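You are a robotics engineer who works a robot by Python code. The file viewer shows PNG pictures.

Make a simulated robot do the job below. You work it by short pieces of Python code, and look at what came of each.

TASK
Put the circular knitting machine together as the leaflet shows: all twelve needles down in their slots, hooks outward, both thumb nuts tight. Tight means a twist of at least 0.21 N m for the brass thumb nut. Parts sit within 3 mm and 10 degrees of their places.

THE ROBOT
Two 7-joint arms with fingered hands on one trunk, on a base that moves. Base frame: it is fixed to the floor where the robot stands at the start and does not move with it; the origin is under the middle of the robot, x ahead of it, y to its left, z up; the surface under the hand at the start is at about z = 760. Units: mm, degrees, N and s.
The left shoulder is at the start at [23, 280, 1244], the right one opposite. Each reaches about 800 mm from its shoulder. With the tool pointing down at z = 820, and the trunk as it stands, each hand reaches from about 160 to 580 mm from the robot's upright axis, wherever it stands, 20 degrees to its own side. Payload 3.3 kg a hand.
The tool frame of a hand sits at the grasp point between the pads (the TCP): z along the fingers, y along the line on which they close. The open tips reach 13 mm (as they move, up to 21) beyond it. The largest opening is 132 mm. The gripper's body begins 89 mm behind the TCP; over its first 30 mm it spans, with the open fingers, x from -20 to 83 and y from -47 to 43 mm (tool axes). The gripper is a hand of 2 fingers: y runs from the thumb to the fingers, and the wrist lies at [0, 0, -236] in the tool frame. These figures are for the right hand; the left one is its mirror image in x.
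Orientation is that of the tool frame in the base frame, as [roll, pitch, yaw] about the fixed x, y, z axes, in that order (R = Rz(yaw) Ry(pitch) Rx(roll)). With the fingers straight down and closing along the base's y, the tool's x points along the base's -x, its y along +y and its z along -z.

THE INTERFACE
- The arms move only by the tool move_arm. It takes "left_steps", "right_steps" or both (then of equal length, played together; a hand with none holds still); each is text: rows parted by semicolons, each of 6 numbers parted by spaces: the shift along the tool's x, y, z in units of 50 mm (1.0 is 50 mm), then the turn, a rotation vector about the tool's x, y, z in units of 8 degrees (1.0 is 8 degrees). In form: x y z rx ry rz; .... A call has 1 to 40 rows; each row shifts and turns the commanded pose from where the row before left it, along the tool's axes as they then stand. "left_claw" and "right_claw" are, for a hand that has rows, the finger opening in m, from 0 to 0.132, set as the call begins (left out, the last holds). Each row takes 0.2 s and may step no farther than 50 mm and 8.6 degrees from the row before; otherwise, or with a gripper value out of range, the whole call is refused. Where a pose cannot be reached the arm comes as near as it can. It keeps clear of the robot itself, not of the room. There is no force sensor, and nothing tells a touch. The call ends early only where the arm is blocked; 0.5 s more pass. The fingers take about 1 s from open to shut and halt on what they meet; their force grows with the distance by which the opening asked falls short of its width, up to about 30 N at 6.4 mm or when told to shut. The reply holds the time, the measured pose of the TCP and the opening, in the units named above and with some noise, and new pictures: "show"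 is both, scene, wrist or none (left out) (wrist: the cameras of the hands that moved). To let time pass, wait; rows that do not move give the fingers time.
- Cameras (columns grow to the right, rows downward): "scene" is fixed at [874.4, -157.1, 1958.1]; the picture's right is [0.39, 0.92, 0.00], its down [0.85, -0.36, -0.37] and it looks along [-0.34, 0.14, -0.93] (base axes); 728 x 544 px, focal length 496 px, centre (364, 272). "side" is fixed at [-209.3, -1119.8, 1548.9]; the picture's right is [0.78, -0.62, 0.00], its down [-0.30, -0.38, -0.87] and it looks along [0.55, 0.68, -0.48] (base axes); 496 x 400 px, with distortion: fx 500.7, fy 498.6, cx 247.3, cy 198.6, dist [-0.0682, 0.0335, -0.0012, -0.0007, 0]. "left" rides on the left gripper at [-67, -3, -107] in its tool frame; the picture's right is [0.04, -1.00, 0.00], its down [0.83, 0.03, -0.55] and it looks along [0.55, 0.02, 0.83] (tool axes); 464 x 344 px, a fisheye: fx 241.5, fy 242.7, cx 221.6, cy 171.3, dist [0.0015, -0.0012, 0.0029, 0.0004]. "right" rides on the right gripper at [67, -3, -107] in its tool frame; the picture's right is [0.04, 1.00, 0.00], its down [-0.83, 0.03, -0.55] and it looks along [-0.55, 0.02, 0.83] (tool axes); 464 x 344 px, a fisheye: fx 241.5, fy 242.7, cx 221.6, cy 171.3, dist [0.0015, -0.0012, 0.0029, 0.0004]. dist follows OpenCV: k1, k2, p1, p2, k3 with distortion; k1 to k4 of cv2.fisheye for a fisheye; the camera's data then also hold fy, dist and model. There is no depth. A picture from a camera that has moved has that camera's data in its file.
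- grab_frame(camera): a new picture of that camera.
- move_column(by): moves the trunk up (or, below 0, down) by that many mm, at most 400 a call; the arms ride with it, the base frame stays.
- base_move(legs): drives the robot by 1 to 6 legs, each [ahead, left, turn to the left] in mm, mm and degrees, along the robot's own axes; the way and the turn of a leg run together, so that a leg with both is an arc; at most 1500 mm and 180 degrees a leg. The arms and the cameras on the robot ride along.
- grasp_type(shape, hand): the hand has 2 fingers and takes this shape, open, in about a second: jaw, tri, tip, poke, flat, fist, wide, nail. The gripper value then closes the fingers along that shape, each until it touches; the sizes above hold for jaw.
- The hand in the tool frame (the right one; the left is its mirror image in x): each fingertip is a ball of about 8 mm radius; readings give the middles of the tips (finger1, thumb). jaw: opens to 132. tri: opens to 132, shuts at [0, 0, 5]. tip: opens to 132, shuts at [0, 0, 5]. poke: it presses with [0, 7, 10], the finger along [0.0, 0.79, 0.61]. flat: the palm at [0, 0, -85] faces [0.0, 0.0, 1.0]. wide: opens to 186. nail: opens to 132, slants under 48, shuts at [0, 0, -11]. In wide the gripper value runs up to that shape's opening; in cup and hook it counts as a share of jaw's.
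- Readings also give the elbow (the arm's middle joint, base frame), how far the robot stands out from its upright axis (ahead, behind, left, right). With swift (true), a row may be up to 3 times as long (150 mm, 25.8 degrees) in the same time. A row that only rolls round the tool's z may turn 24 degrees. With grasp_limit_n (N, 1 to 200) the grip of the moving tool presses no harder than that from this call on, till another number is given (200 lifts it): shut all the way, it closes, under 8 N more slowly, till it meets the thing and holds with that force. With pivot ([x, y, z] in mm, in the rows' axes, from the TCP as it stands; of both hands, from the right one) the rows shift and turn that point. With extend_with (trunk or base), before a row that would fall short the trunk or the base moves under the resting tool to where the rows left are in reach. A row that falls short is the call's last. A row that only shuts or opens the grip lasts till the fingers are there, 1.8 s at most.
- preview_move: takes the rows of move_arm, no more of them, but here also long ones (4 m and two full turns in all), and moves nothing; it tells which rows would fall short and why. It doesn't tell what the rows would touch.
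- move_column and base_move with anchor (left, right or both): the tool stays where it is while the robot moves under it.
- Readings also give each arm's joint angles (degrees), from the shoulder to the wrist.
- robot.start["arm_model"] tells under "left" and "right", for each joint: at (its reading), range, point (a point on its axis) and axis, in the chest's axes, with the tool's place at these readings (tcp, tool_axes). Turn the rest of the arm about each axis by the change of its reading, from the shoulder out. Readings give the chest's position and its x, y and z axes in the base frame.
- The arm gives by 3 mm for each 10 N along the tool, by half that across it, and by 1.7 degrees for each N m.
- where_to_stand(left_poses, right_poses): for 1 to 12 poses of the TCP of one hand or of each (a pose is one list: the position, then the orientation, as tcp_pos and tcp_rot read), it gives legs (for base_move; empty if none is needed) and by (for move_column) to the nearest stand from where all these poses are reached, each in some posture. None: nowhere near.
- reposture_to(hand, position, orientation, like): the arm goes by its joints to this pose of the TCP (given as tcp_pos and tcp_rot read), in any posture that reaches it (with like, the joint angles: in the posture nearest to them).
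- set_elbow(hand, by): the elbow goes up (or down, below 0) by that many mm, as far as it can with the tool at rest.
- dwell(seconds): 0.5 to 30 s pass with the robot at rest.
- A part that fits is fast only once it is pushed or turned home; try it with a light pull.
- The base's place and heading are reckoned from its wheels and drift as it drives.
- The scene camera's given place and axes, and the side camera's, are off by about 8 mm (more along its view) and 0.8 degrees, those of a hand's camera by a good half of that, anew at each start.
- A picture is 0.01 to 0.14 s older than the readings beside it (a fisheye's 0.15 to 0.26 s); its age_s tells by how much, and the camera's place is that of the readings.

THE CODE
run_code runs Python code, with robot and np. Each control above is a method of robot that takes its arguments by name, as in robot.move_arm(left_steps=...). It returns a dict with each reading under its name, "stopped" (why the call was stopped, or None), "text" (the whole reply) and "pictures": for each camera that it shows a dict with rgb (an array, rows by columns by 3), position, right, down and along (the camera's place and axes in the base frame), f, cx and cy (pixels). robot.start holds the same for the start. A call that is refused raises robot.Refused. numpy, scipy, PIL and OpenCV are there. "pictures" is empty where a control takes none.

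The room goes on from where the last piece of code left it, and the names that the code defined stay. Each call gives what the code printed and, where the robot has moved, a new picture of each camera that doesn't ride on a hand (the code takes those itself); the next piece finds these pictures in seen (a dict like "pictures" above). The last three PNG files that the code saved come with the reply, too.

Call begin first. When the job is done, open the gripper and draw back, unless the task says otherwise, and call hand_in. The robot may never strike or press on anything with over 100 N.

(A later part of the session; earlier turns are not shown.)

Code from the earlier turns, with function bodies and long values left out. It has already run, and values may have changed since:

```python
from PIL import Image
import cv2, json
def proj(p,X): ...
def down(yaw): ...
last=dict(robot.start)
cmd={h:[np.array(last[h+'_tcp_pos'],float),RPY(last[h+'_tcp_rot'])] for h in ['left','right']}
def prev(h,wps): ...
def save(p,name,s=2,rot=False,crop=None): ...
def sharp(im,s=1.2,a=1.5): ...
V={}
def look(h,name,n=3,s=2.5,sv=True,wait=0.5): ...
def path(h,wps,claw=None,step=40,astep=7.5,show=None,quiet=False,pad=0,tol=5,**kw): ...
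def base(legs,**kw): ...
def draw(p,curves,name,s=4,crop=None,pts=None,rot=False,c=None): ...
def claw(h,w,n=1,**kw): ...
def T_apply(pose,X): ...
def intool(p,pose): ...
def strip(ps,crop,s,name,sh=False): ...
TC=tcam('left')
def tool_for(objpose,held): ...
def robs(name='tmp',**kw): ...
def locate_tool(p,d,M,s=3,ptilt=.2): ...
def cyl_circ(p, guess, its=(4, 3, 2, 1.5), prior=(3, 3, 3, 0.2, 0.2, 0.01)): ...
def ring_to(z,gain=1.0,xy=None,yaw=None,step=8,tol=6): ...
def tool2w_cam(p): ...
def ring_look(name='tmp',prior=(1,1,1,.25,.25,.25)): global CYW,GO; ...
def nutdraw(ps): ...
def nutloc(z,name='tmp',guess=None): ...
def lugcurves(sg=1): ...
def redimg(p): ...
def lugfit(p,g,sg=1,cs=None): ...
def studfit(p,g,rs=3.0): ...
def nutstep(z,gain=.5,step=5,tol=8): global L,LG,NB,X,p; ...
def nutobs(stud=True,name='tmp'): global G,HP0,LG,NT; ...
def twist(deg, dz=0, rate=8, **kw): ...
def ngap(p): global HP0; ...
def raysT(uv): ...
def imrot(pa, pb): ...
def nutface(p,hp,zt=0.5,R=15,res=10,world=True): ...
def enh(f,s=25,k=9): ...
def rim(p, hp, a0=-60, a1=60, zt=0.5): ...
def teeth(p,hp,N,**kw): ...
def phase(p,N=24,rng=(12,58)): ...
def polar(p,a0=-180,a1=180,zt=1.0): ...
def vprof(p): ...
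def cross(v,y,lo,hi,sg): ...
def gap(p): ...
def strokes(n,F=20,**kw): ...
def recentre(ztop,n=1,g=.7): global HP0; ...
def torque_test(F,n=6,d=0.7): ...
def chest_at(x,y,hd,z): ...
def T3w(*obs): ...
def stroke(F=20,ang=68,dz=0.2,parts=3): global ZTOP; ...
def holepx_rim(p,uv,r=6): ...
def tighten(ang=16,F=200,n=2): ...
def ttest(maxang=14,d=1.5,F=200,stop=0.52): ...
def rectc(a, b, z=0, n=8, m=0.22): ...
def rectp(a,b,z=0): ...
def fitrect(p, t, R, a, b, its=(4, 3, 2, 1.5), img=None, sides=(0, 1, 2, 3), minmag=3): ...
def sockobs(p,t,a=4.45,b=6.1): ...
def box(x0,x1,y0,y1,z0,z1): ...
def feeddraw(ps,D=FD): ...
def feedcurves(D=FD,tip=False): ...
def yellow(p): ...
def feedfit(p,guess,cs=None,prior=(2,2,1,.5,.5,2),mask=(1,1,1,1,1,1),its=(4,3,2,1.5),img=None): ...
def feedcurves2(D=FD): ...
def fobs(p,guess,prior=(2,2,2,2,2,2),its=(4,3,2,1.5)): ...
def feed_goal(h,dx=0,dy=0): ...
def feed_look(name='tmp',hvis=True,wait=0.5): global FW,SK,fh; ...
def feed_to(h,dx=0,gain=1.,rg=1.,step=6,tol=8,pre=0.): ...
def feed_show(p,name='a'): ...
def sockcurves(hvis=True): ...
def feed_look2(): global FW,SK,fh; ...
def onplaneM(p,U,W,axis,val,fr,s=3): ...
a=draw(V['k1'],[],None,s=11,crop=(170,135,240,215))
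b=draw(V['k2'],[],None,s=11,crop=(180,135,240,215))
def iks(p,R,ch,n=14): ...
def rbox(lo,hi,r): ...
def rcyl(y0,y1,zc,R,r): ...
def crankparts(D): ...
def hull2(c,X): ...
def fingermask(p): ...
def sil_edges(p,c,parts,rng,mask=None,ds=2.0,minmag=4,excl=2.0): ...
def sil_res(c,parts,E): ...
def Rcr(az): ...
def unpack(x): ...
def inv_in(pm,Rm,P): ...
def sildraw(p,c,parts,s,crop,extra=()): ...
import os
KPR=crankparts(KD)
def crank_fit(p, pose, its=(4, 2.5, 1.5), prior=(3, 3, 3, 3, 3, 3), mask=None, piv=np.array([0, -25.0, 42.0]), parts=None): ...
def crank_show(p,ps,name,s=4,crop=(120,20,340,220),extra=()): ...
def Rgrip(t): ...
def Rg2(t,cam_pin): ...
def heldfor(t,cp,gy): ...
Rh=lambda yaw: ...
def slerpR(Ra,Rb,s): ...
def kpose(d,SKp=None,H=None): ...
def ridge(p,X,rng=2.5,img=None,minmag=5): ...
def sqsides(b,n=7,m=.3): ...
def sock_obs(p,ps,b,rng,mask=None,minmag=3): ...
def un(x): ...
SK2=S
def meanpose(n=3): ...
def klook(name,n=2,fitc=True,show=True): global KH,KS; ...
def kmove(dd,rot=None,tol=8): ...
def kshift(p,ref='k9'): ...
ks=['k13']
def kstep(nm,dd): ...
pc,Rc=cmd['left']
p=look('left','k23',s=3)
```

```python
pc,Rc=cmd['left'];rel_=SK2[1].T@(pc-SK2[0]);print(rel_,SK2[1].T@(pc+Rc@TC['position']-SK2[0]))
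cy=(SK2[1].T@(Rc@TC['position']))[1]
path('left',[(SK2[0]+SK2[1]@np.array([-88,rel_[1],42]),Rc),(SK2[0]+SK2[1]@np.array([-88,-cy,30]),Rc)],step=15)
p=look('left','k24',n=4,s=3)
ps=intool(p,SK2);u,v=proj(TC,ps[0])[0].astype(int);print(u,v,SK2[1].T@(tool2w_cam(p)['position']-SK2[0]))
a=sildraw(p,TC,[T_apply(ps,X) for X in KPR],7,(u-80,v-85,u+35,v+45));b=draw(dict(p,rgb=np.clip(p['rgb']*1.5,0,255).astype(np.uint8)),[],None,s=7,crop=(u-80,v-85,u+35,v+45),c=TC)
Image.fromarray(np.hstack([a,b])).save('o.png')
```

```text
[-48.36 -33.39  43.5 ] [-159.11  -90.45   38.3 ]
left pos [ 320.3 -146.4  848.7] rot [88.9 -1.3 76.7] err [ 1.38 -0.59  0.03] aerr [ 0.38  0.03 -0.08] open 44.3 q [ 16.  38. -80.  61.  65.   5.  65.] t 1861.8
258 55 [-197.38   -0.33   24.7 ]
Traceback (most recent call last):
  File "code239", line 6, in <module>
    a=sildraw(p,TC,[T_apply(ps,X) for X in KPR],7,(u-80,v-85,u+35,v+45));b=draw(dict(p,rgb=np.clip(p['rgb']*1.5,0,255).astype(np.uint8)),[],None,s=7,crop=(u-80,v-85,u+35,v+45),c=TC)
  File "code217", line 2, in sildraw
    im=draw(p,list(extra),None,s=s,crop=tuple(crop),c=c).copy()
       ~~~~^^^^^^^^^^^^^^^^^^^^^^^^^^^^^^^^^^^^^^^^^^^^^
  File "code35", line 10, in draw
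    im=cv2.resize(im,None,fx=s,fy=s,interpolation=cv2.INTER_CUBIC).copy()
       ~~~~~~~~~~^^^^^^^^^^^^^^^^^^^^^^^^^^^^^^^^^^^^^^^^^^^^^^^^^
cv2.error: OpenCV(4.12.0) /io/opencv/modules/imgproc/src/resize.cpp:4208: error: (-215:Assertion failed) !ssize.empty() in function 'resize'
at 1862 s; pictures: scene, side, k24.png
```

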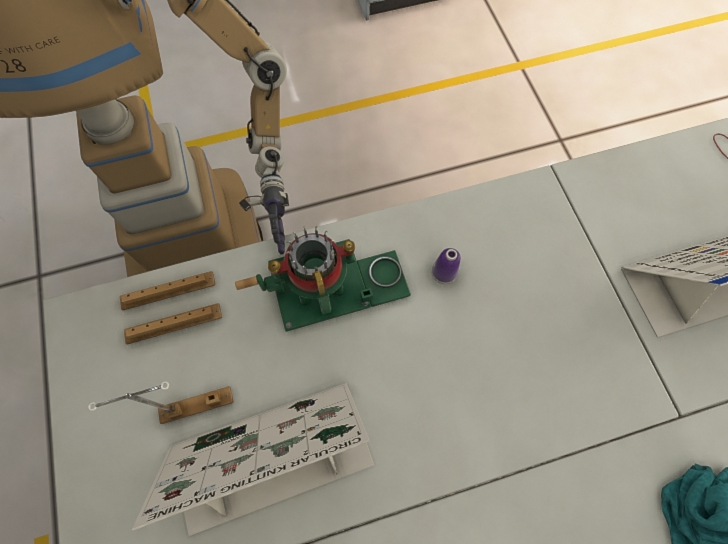

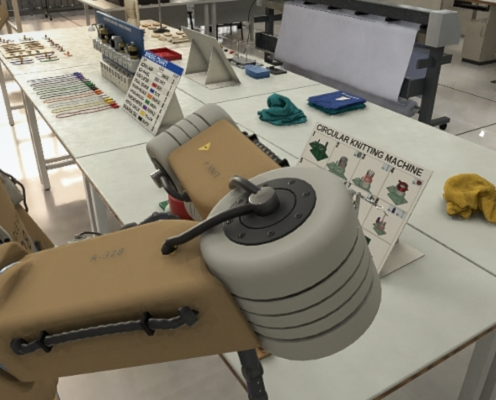

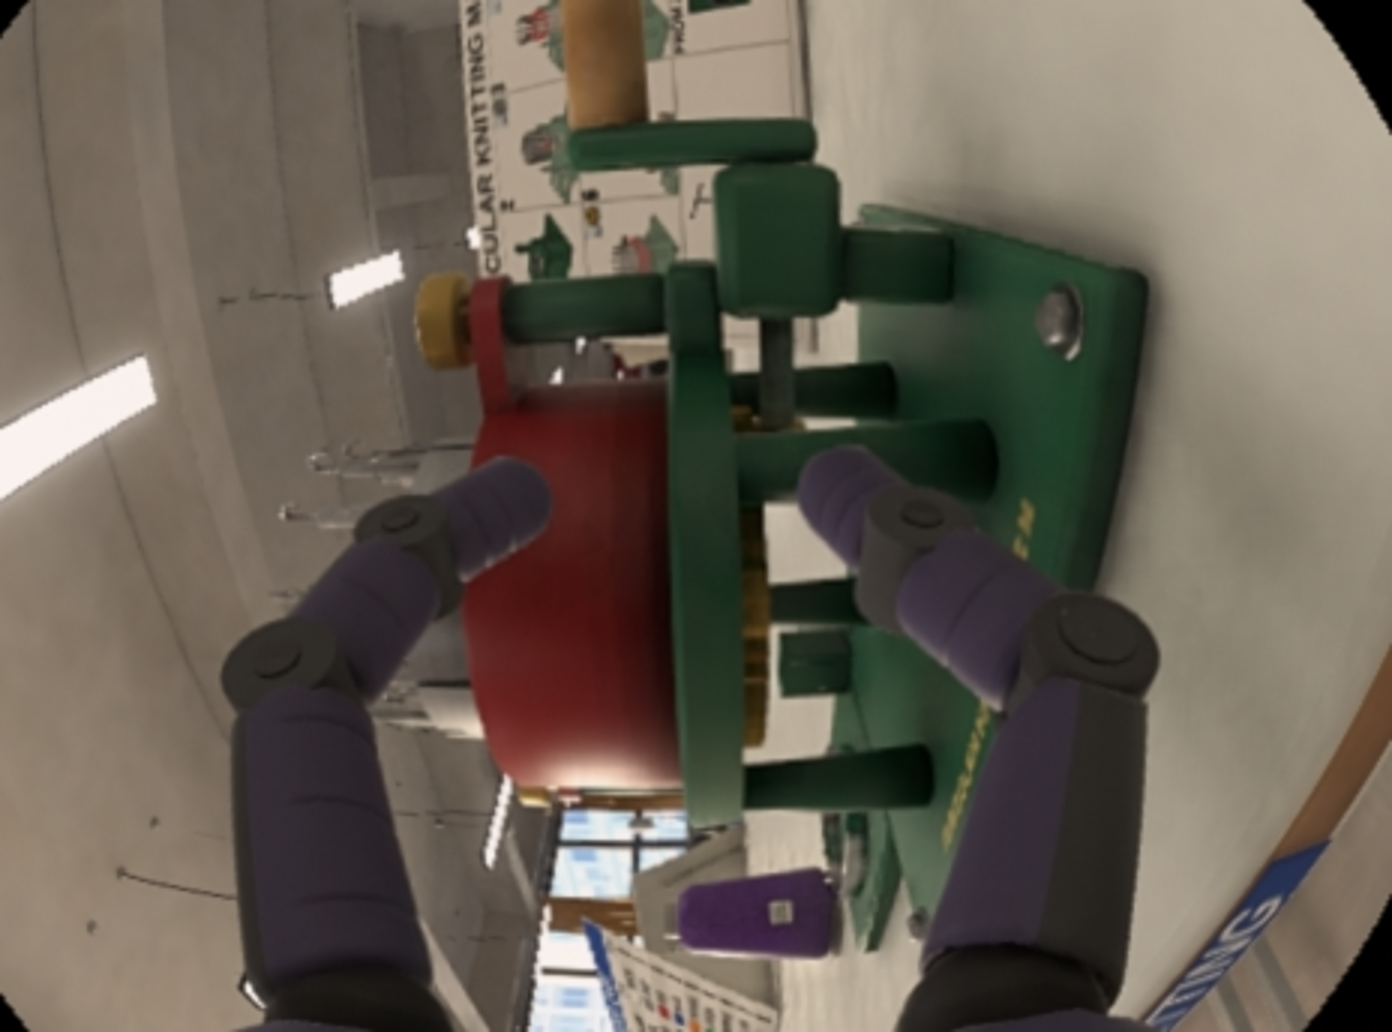

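```python
pc,Rc=cmd['left']
path('left',[(pc+SK2[1]@np.array([-40,-30,20]),Rc),(pc+SK2[1]@np.array([-40,-130,150]),Rc)],step=25)
print(list(V.keys()))
fs=sorted([f for f in os.listdir('.') if f.endswith('.png')],key=os.path.getmtime);print(fs[:90])
```

```text
left pos [ 263.5 -271.2  998.1] rot [89.1 -1.2 76.8] err [ 0.1  -1.09 -0.46] aerr [0.33 0.25 0.02] open 44.3 q [ 14.  42. -78. 120.  70. -16.  14.] t 1864.8
['m1', 'm2', 'm3', 'm4', 'm5', 'm6', 'r1', 'r2', 'c0', 'c1', 'c2', 'c3', 'c4', 'c5', 'c6', 'c7', 'c8', 'c9', 'c10', 'tmp', 'h1', 'h2', 's1', 's2', 'k1', 'k2', 'k3', 'g0', 'g1', 'g2', 'g3', 'n1', 'pk', 'pk2', 'pk3', 'nd', 'v1', 'v2', 'q1', 'w150', 'w124', 'w110', 'lf1', 'q2', 'q3', 'q4', 'q5', 'r0', 'r3', 'r4', 'r4b', 'r5', 'r6', 'r7', 'r8', 'n1a', 'n1b', 'n1c', 'n2a', 'n2b', 'n2c', 'n2d', 's3', 'f1', 'f2', 'g4', 'g5', 'g6', 'g7', 'g8', 'g9', 'g10', 'fm', 'c11', 'k4', 'k5', 'k6', 'k7', 'k8', 'k9', 'k10', 'k11', 'k12', 'k13', 'k14', 'k15', 'k16', 'k17', 'k18', 'k19', 'k20', 'k21', 'k22', 'k23', 'k24']
['left.png', 'right.png', 'scene.png', 'side.png', 'm1.png', 'm2.png', 'm3.png', 'm4.png', 'm5.png', 'm6.png', 'm6c.png', 'r1.png', 'r2.png', 'c0.png', 'k3.png', 'n1.png', 'q1.png', 'n1a.png', 'n1b.png', 'n1c.png', 'n2a.png', 'f1.png', 'f2.png', 'g1.png', 'g2.png', 'g3.png', 'g4.png', 'c.png', 'b.png', 'a.png', 'c1.png', 'c2.png', 'c3.png', 'o2.png', 'crk_a.png', 'crk_b.png', 'c4.png', 'c5.png', 'c7.png', 'c8.png', 'c9.png', 'c10.png', 'c11.png', 'k1.png', 'k2.png', 'k6.png', 'k7.png', 'k8.png', 'k9.png', 'k10.png', 'k11.png', 'k23.png', 'o.png', 'k24.png']
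at 1865 s; pictures: scene, side
```

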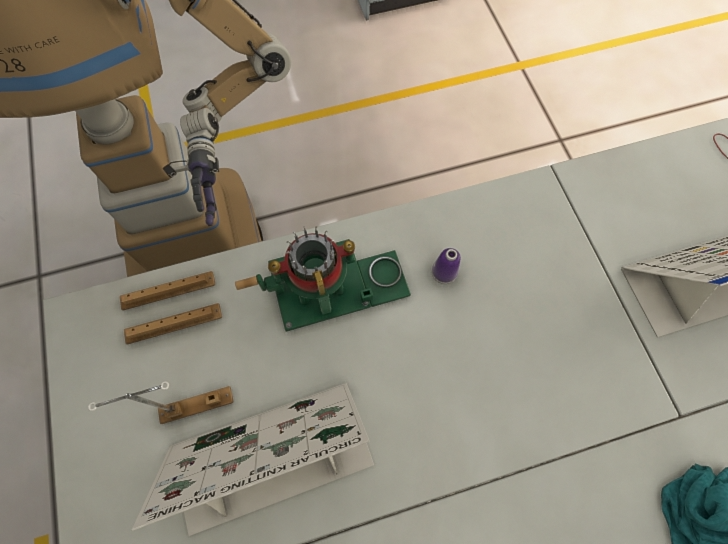

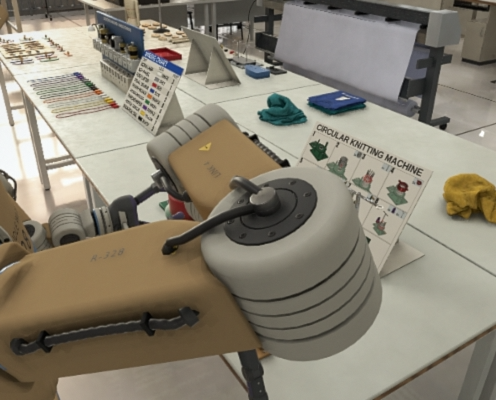

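```python
cands=dict(V)
for k,v in list(globals().items()):
    if isinstance(v,dict) and 'rgb' in v and 'position' in v and not k.startswith('_'): cands['g:'+k]=v
P8=np.array([735,-495,890.]);res=[]
for k,v in cands.items():
    try:
        if v['rgb'].shape[0]!=344: continue
        uv=proj(v,P8)[0];dd=np.linalg.norm(P8-v['position'])
        if 10<uv[0]<454 and 10<uv[1]<334 and (P8-v['position'])@v['along']>0: res.append((round(dd),k,uv.round()))
    except Exception as e: pass
res.sort(key=lambda a:a[0]);print(res[:10])
for i in range(3): save(cands[res[i][1]],'l%d'%i,3)
```

```text
[(274, 'lf1', array([ 53., 172.])), (313, 'g2', array([373., 221.])), (331, 'n2a', array([229., 334.])), (345, 'g4', array([182., 254.])), (374, 'g1', array([350., 147.])), (393, 'g3', array([191., 170.])), (599, 'm2', array([392., 279.])), (605, 'm3', array([ 63., 288.])), (611, 'h2', array([ 68., 263.])), (633, 'h1', array([ 77., 229.]))]
at 1865 s; pictures: l0.png, l1.png, l2.png
```

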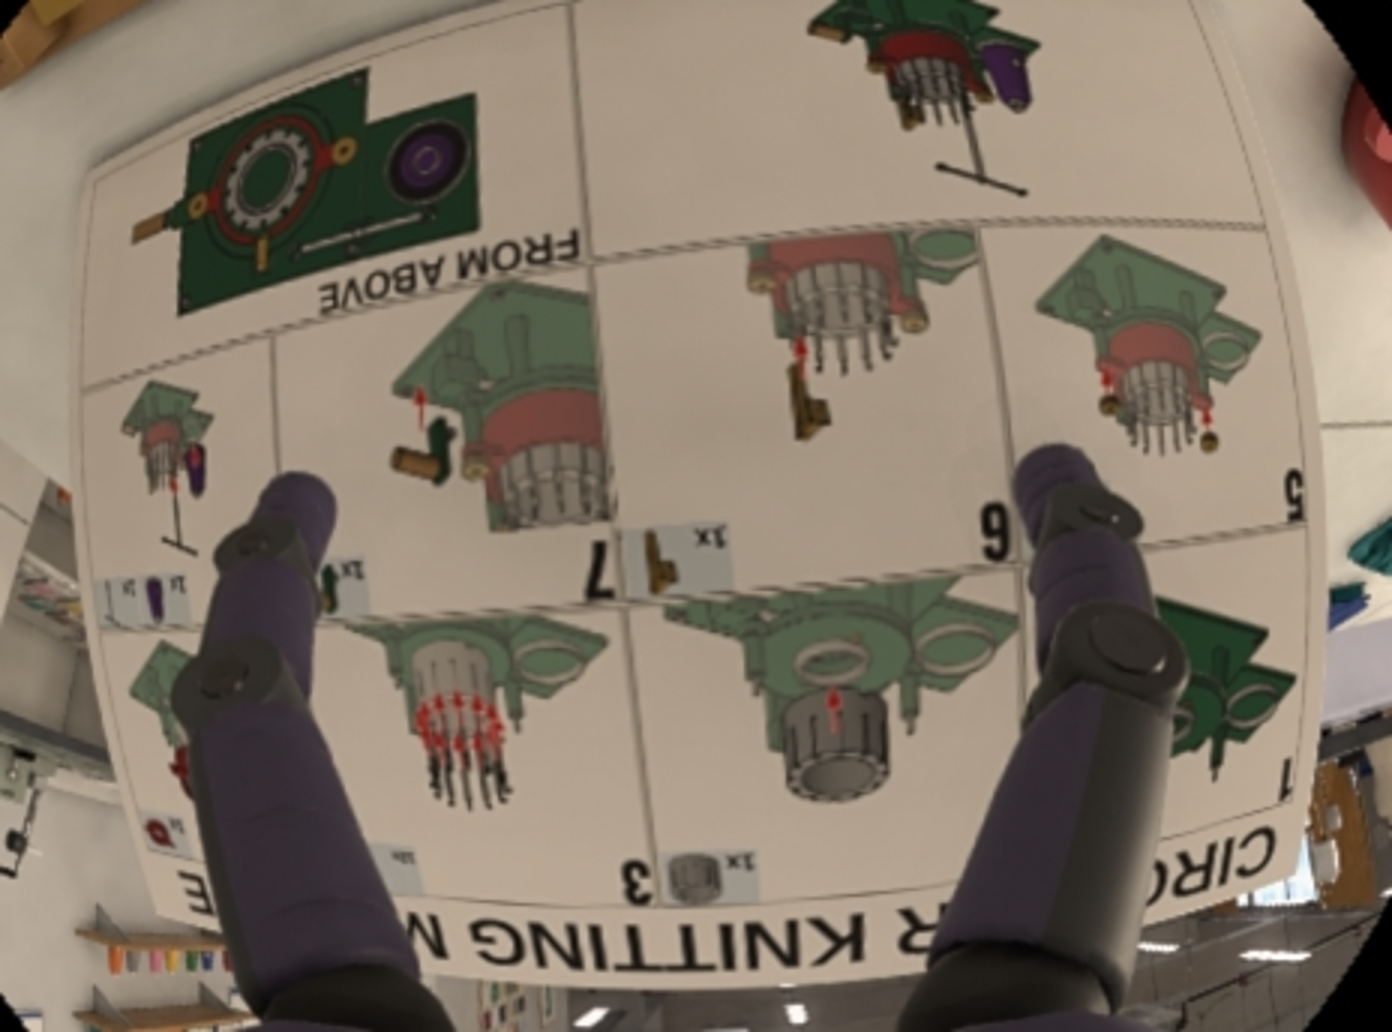

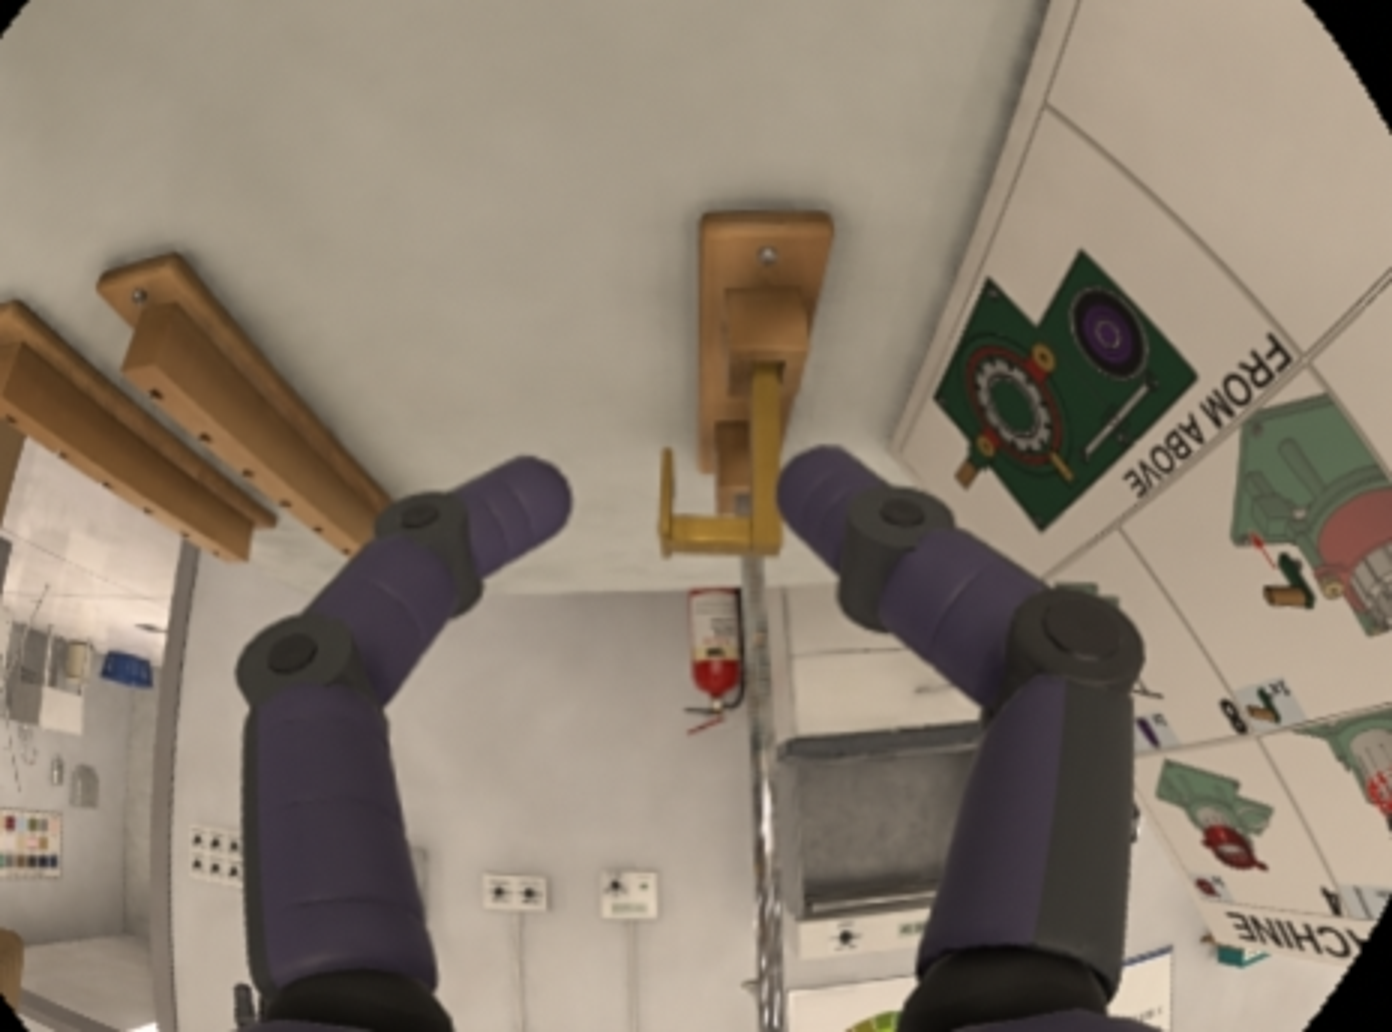

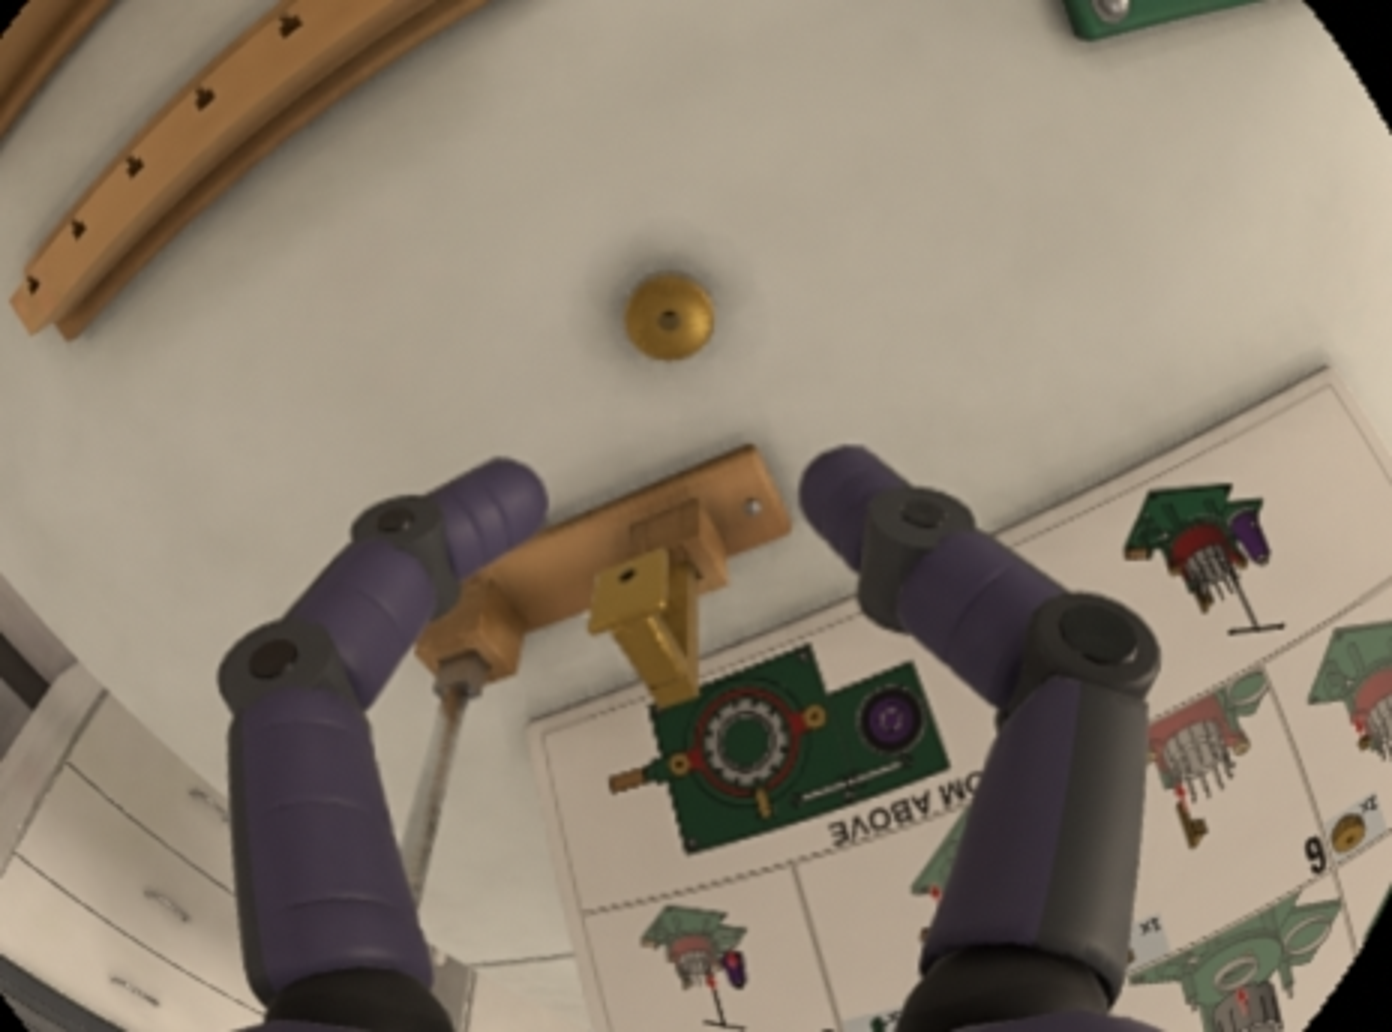

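```python
def crop_rot(p,cr,s): 
    im=sharp(p['rgb'],1,1)[cr[1]:cr[3],cr[0]:cr[2]][::-1,::-1];im=np.clip(im*1.35,0,255).astype(np.uint8)
    return cv2.resize(im,None,fx=s,fy=s,interpolation=cv2.INTER_CUBIC)
a=crop_rot(V['lf1'],(260,0,360,80),8);b=crop_rot(V['lf1'],(20,120,80,200),8);c=crop_rot(V['n2a'],(368,145,438,225),8)
Image.fromarray(np.hstack([a,b,c])).save('o.png')
```

```text
at 1865 s; pictures: o.png
```

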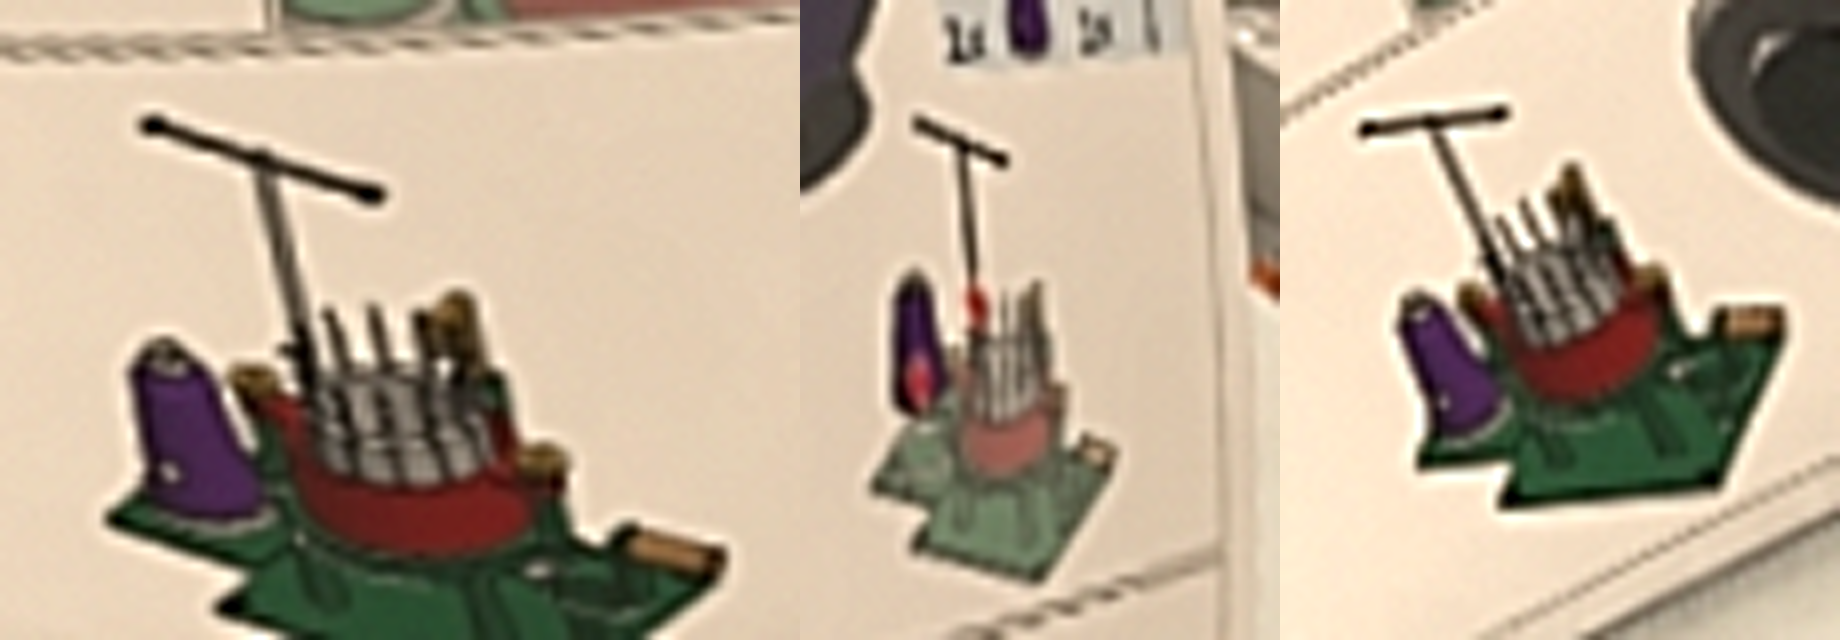

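```python
pc,Rc=cmd['left']
wps=[(np.array([240,-230,1040.]),slerpR(Rc,down(70),.5)),(np.array([190,-190,1020.]),down(70))]
prev('left',wps+[(np.array([190,-190,1020.]),down(0)),(np.array([190,-190,1020.]),down(-40))])
path('left',wps+[(np.array([190,-190,1020.]),down(0)),(np.array([190,-190,1020.]),down(-40))],claw=90)
print(last['stands out'],last['left_elbow'])
```

```text
left hand would fall short: row 5, 6, 7, 8, 9, 10, 11, 12, 13, 14 (row 5: joint 4 at its end (1 is at the shoulder); short by 8.0 mm and 6.0 degrees; another posture of the arm reaches the last pose; with extend_with the robot looks for a place from which the rows are in reach)
left fingertips at the last pose, as now bent (base frame): [[170.0, -214.0, 1014.0], [209.0, -167.0, 1015.0]]
PROBLEM None ['left hand out of reach, approached as far as the arm can: row 5 (row 5: joint 4 at its end (1 is at the shoulder); short by 8.0 mm and 6.0 degrees)']
left pos [ 250.  -245.6 1021.8] rot [115.8  -2.   74.8] err [ 60.  -55.6   1.8] aerr [-70.75 -24.35  99.74] open 89.8 q [  7.  47. -47. 144.  42. -65.  13.] t 1866.3
Traceback (most recent call last):
  File "code243", line 4, in <module>
    path('left',wps+[(np.array([190,-190,1020.]),down(0)),(np.array([190,-190,1020.]),down(-40))],claw=90)
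    ~~~~^^^^^^^^^^^^^^^^^^^^^^^^^^^^^^^^^^^^^^^^^^^^^^^^^^^^^^^^^^^^^^^^^^^^^^^^^^^^^^^^^^^^^^^^^^^^^^^^^^
  File "code15", line 27, in path
    print('PROBLEM',r['stopped'],extra); rep(h); sync(h); raise RuntimeError('move fell short')
                                                          ^^^^^^^^^^^^^^^^^^^^^^^^^^^^^^^^^^^^^
RuntimeError: move fell short
at 1866 s; pictures: scene, side
```

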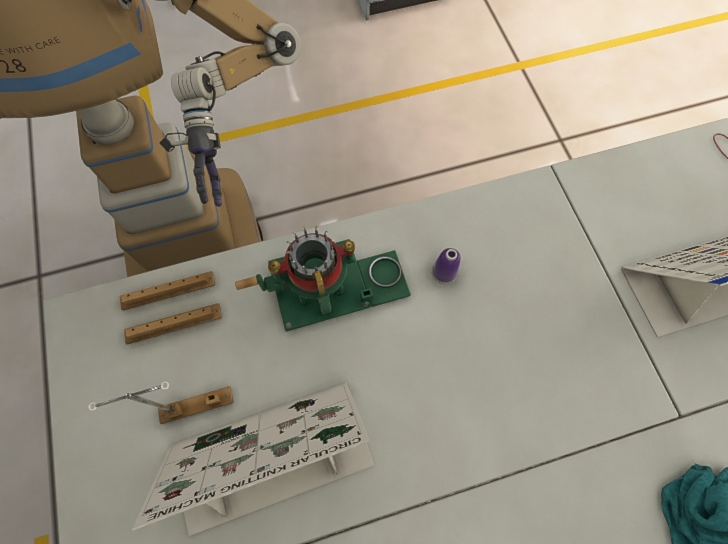

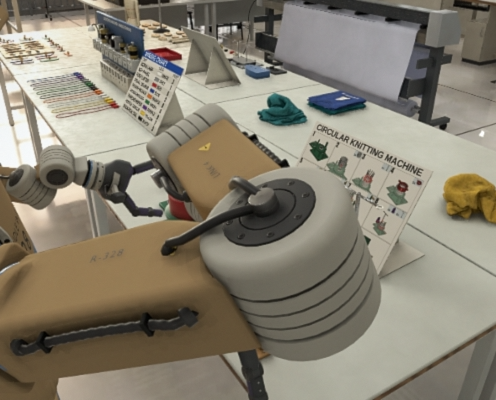

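```python
pc,Rc=cmd['left']
wps=[(np.array([340,-250,1030.]),Rc),(np.array([320,-250,1020.]),slerpR(Rc,down(70),.45)),(np.array([230,-210,1020.]),down(70)),(np.array([230,-190,1020.]),down(15)),(np.array([230,-170,1020.]),down(-40))]
r=prev('left',wps)
if 'every row is in reach' in r['text']:
    path('left',wps,claw=90);print(last['stands out'],last['left_elbow'])
```

```text
every row is in reach
left fingertips at the last pose, as now bent (base frame): [[195.0, -212.0, 1015.0], [263.0, -131.0, 1015.0]]
left pos [ 230.  -172.5 1019.8] rot [-179.8   -0.2  -40. ] err [ 0.  -2.5 -0.2] aerr [ 0.02 -0.28  0.  ] open 89.9 q [ 125.   39. -129.  105.  -68.   21.   27.] t 1872.4
[445.0, 294.0, 522.0, 533.0] [79.4, -30.8, 1380.4]
at 1872 s; pictures: scene, side
```

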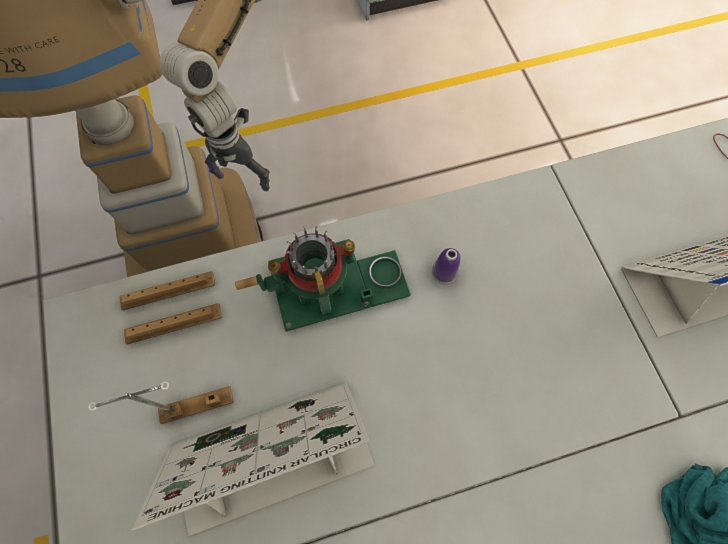

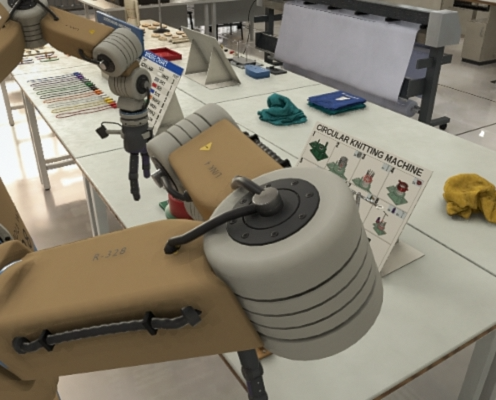

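```python
base([[0,360,0],[225,0,0]])
p=look('left','u0',s=3)
```

```text
None [] [64.3, -116.1, -6.8] [443.0, 283.0, 522.0, 533.0]
left pos [ 493.5  160.4 1020.5] rot [-179.9   -0.2  -40. ] err [0. 0. 0.] aerr [0. 0. 0.] open 89.9 q [ 125.   39. -129.  105.  -68.   21.   27.] t 1876.7
right pos [ 315.4 -418.1 1051.5] rot [180.   -0.1 173.5] err [0. 0. 0.] aerr [0. 0. 0.] open 131.8 q [119.  46. -98. 137. -84.  22.  91.] t 1876.7
at 1877 s; pictures: scene, side, u0.png
```

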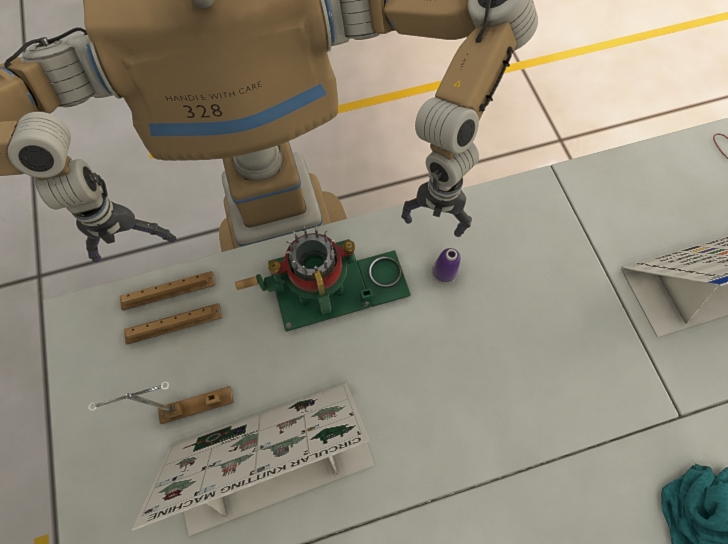

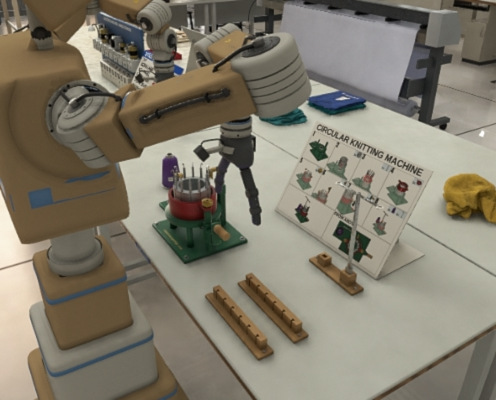

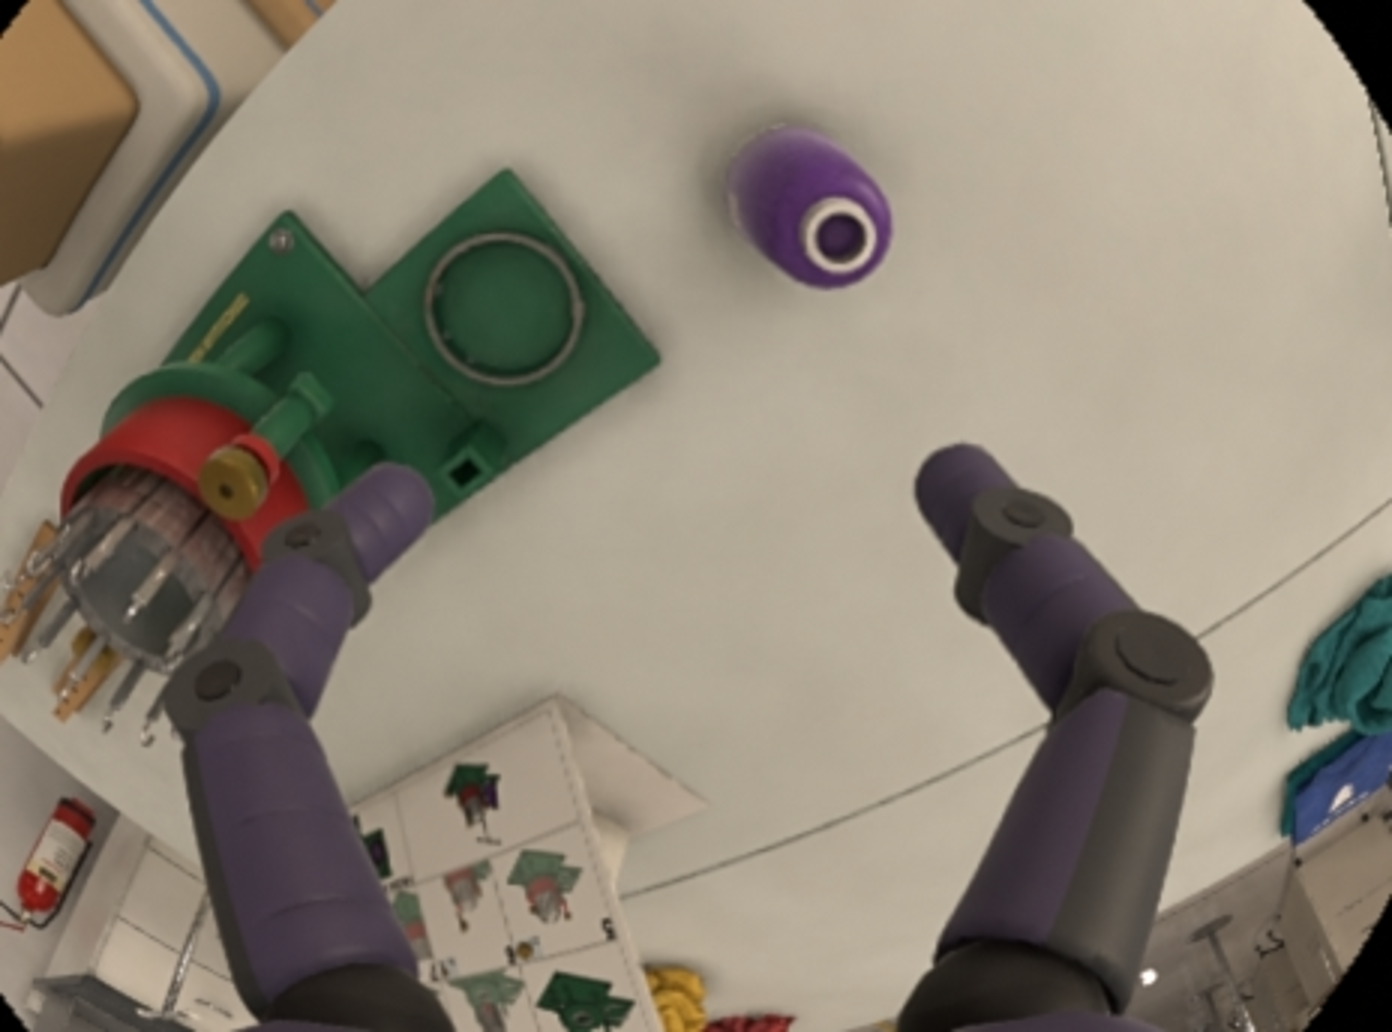

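```python
def lookm(nm,n=2,**kw):
    p=look('left',nm,**kw);p['tcp']=meanpose(n);return p
path('left',[(np.array([475,105,960.]),down(-80)),(np.array([467,95,860.]),down(-96))],claw=60,step=25)
lookm('u1',s=3)
path('left',[(np.array([475,115,930.]),down(-80)),(np.array([500,170,930.]),down(-60)),(np.array([530,212,915.]),down(-40))],step=25)
lookm('u2',s=3)
path('left',[(np.array([540,245,915.]),down(50))],step=25)
lookm('u3',s=3)
```

```text
left pos [467.2  96.2 859.7] rot [179.6   0.1 -96.1] err [ 0.2  1.2 -0.3] aerr [ 0.14  0.39 -0.1 ] open 60.0 q [  96.   29. -125.  100.  -58.   -0.  -20.] t 1880.5
left pos [529.3 212.7 914.9] rot [-179.9    0.1  -40. ] err [-0.7  0.7 -0.1] aerr [ 0.14  0.01 -0.  ] open 60.0 q [ 101.   44. -120.   86.  -68.    9.    8.] t 1885.0
left pos [540.7 245.2 914.8] rot [180.    0.2  50. ] err [ 0.7  0.2 -0.2] aerr [-0.15  0.13 -0.  ] open 60.0 q [  95.   47. -112.   77.  -72.    7.   87.] t 1889.5
at 1891 s; pictures: scene, side, u1.png, u2.png, u3.png
```

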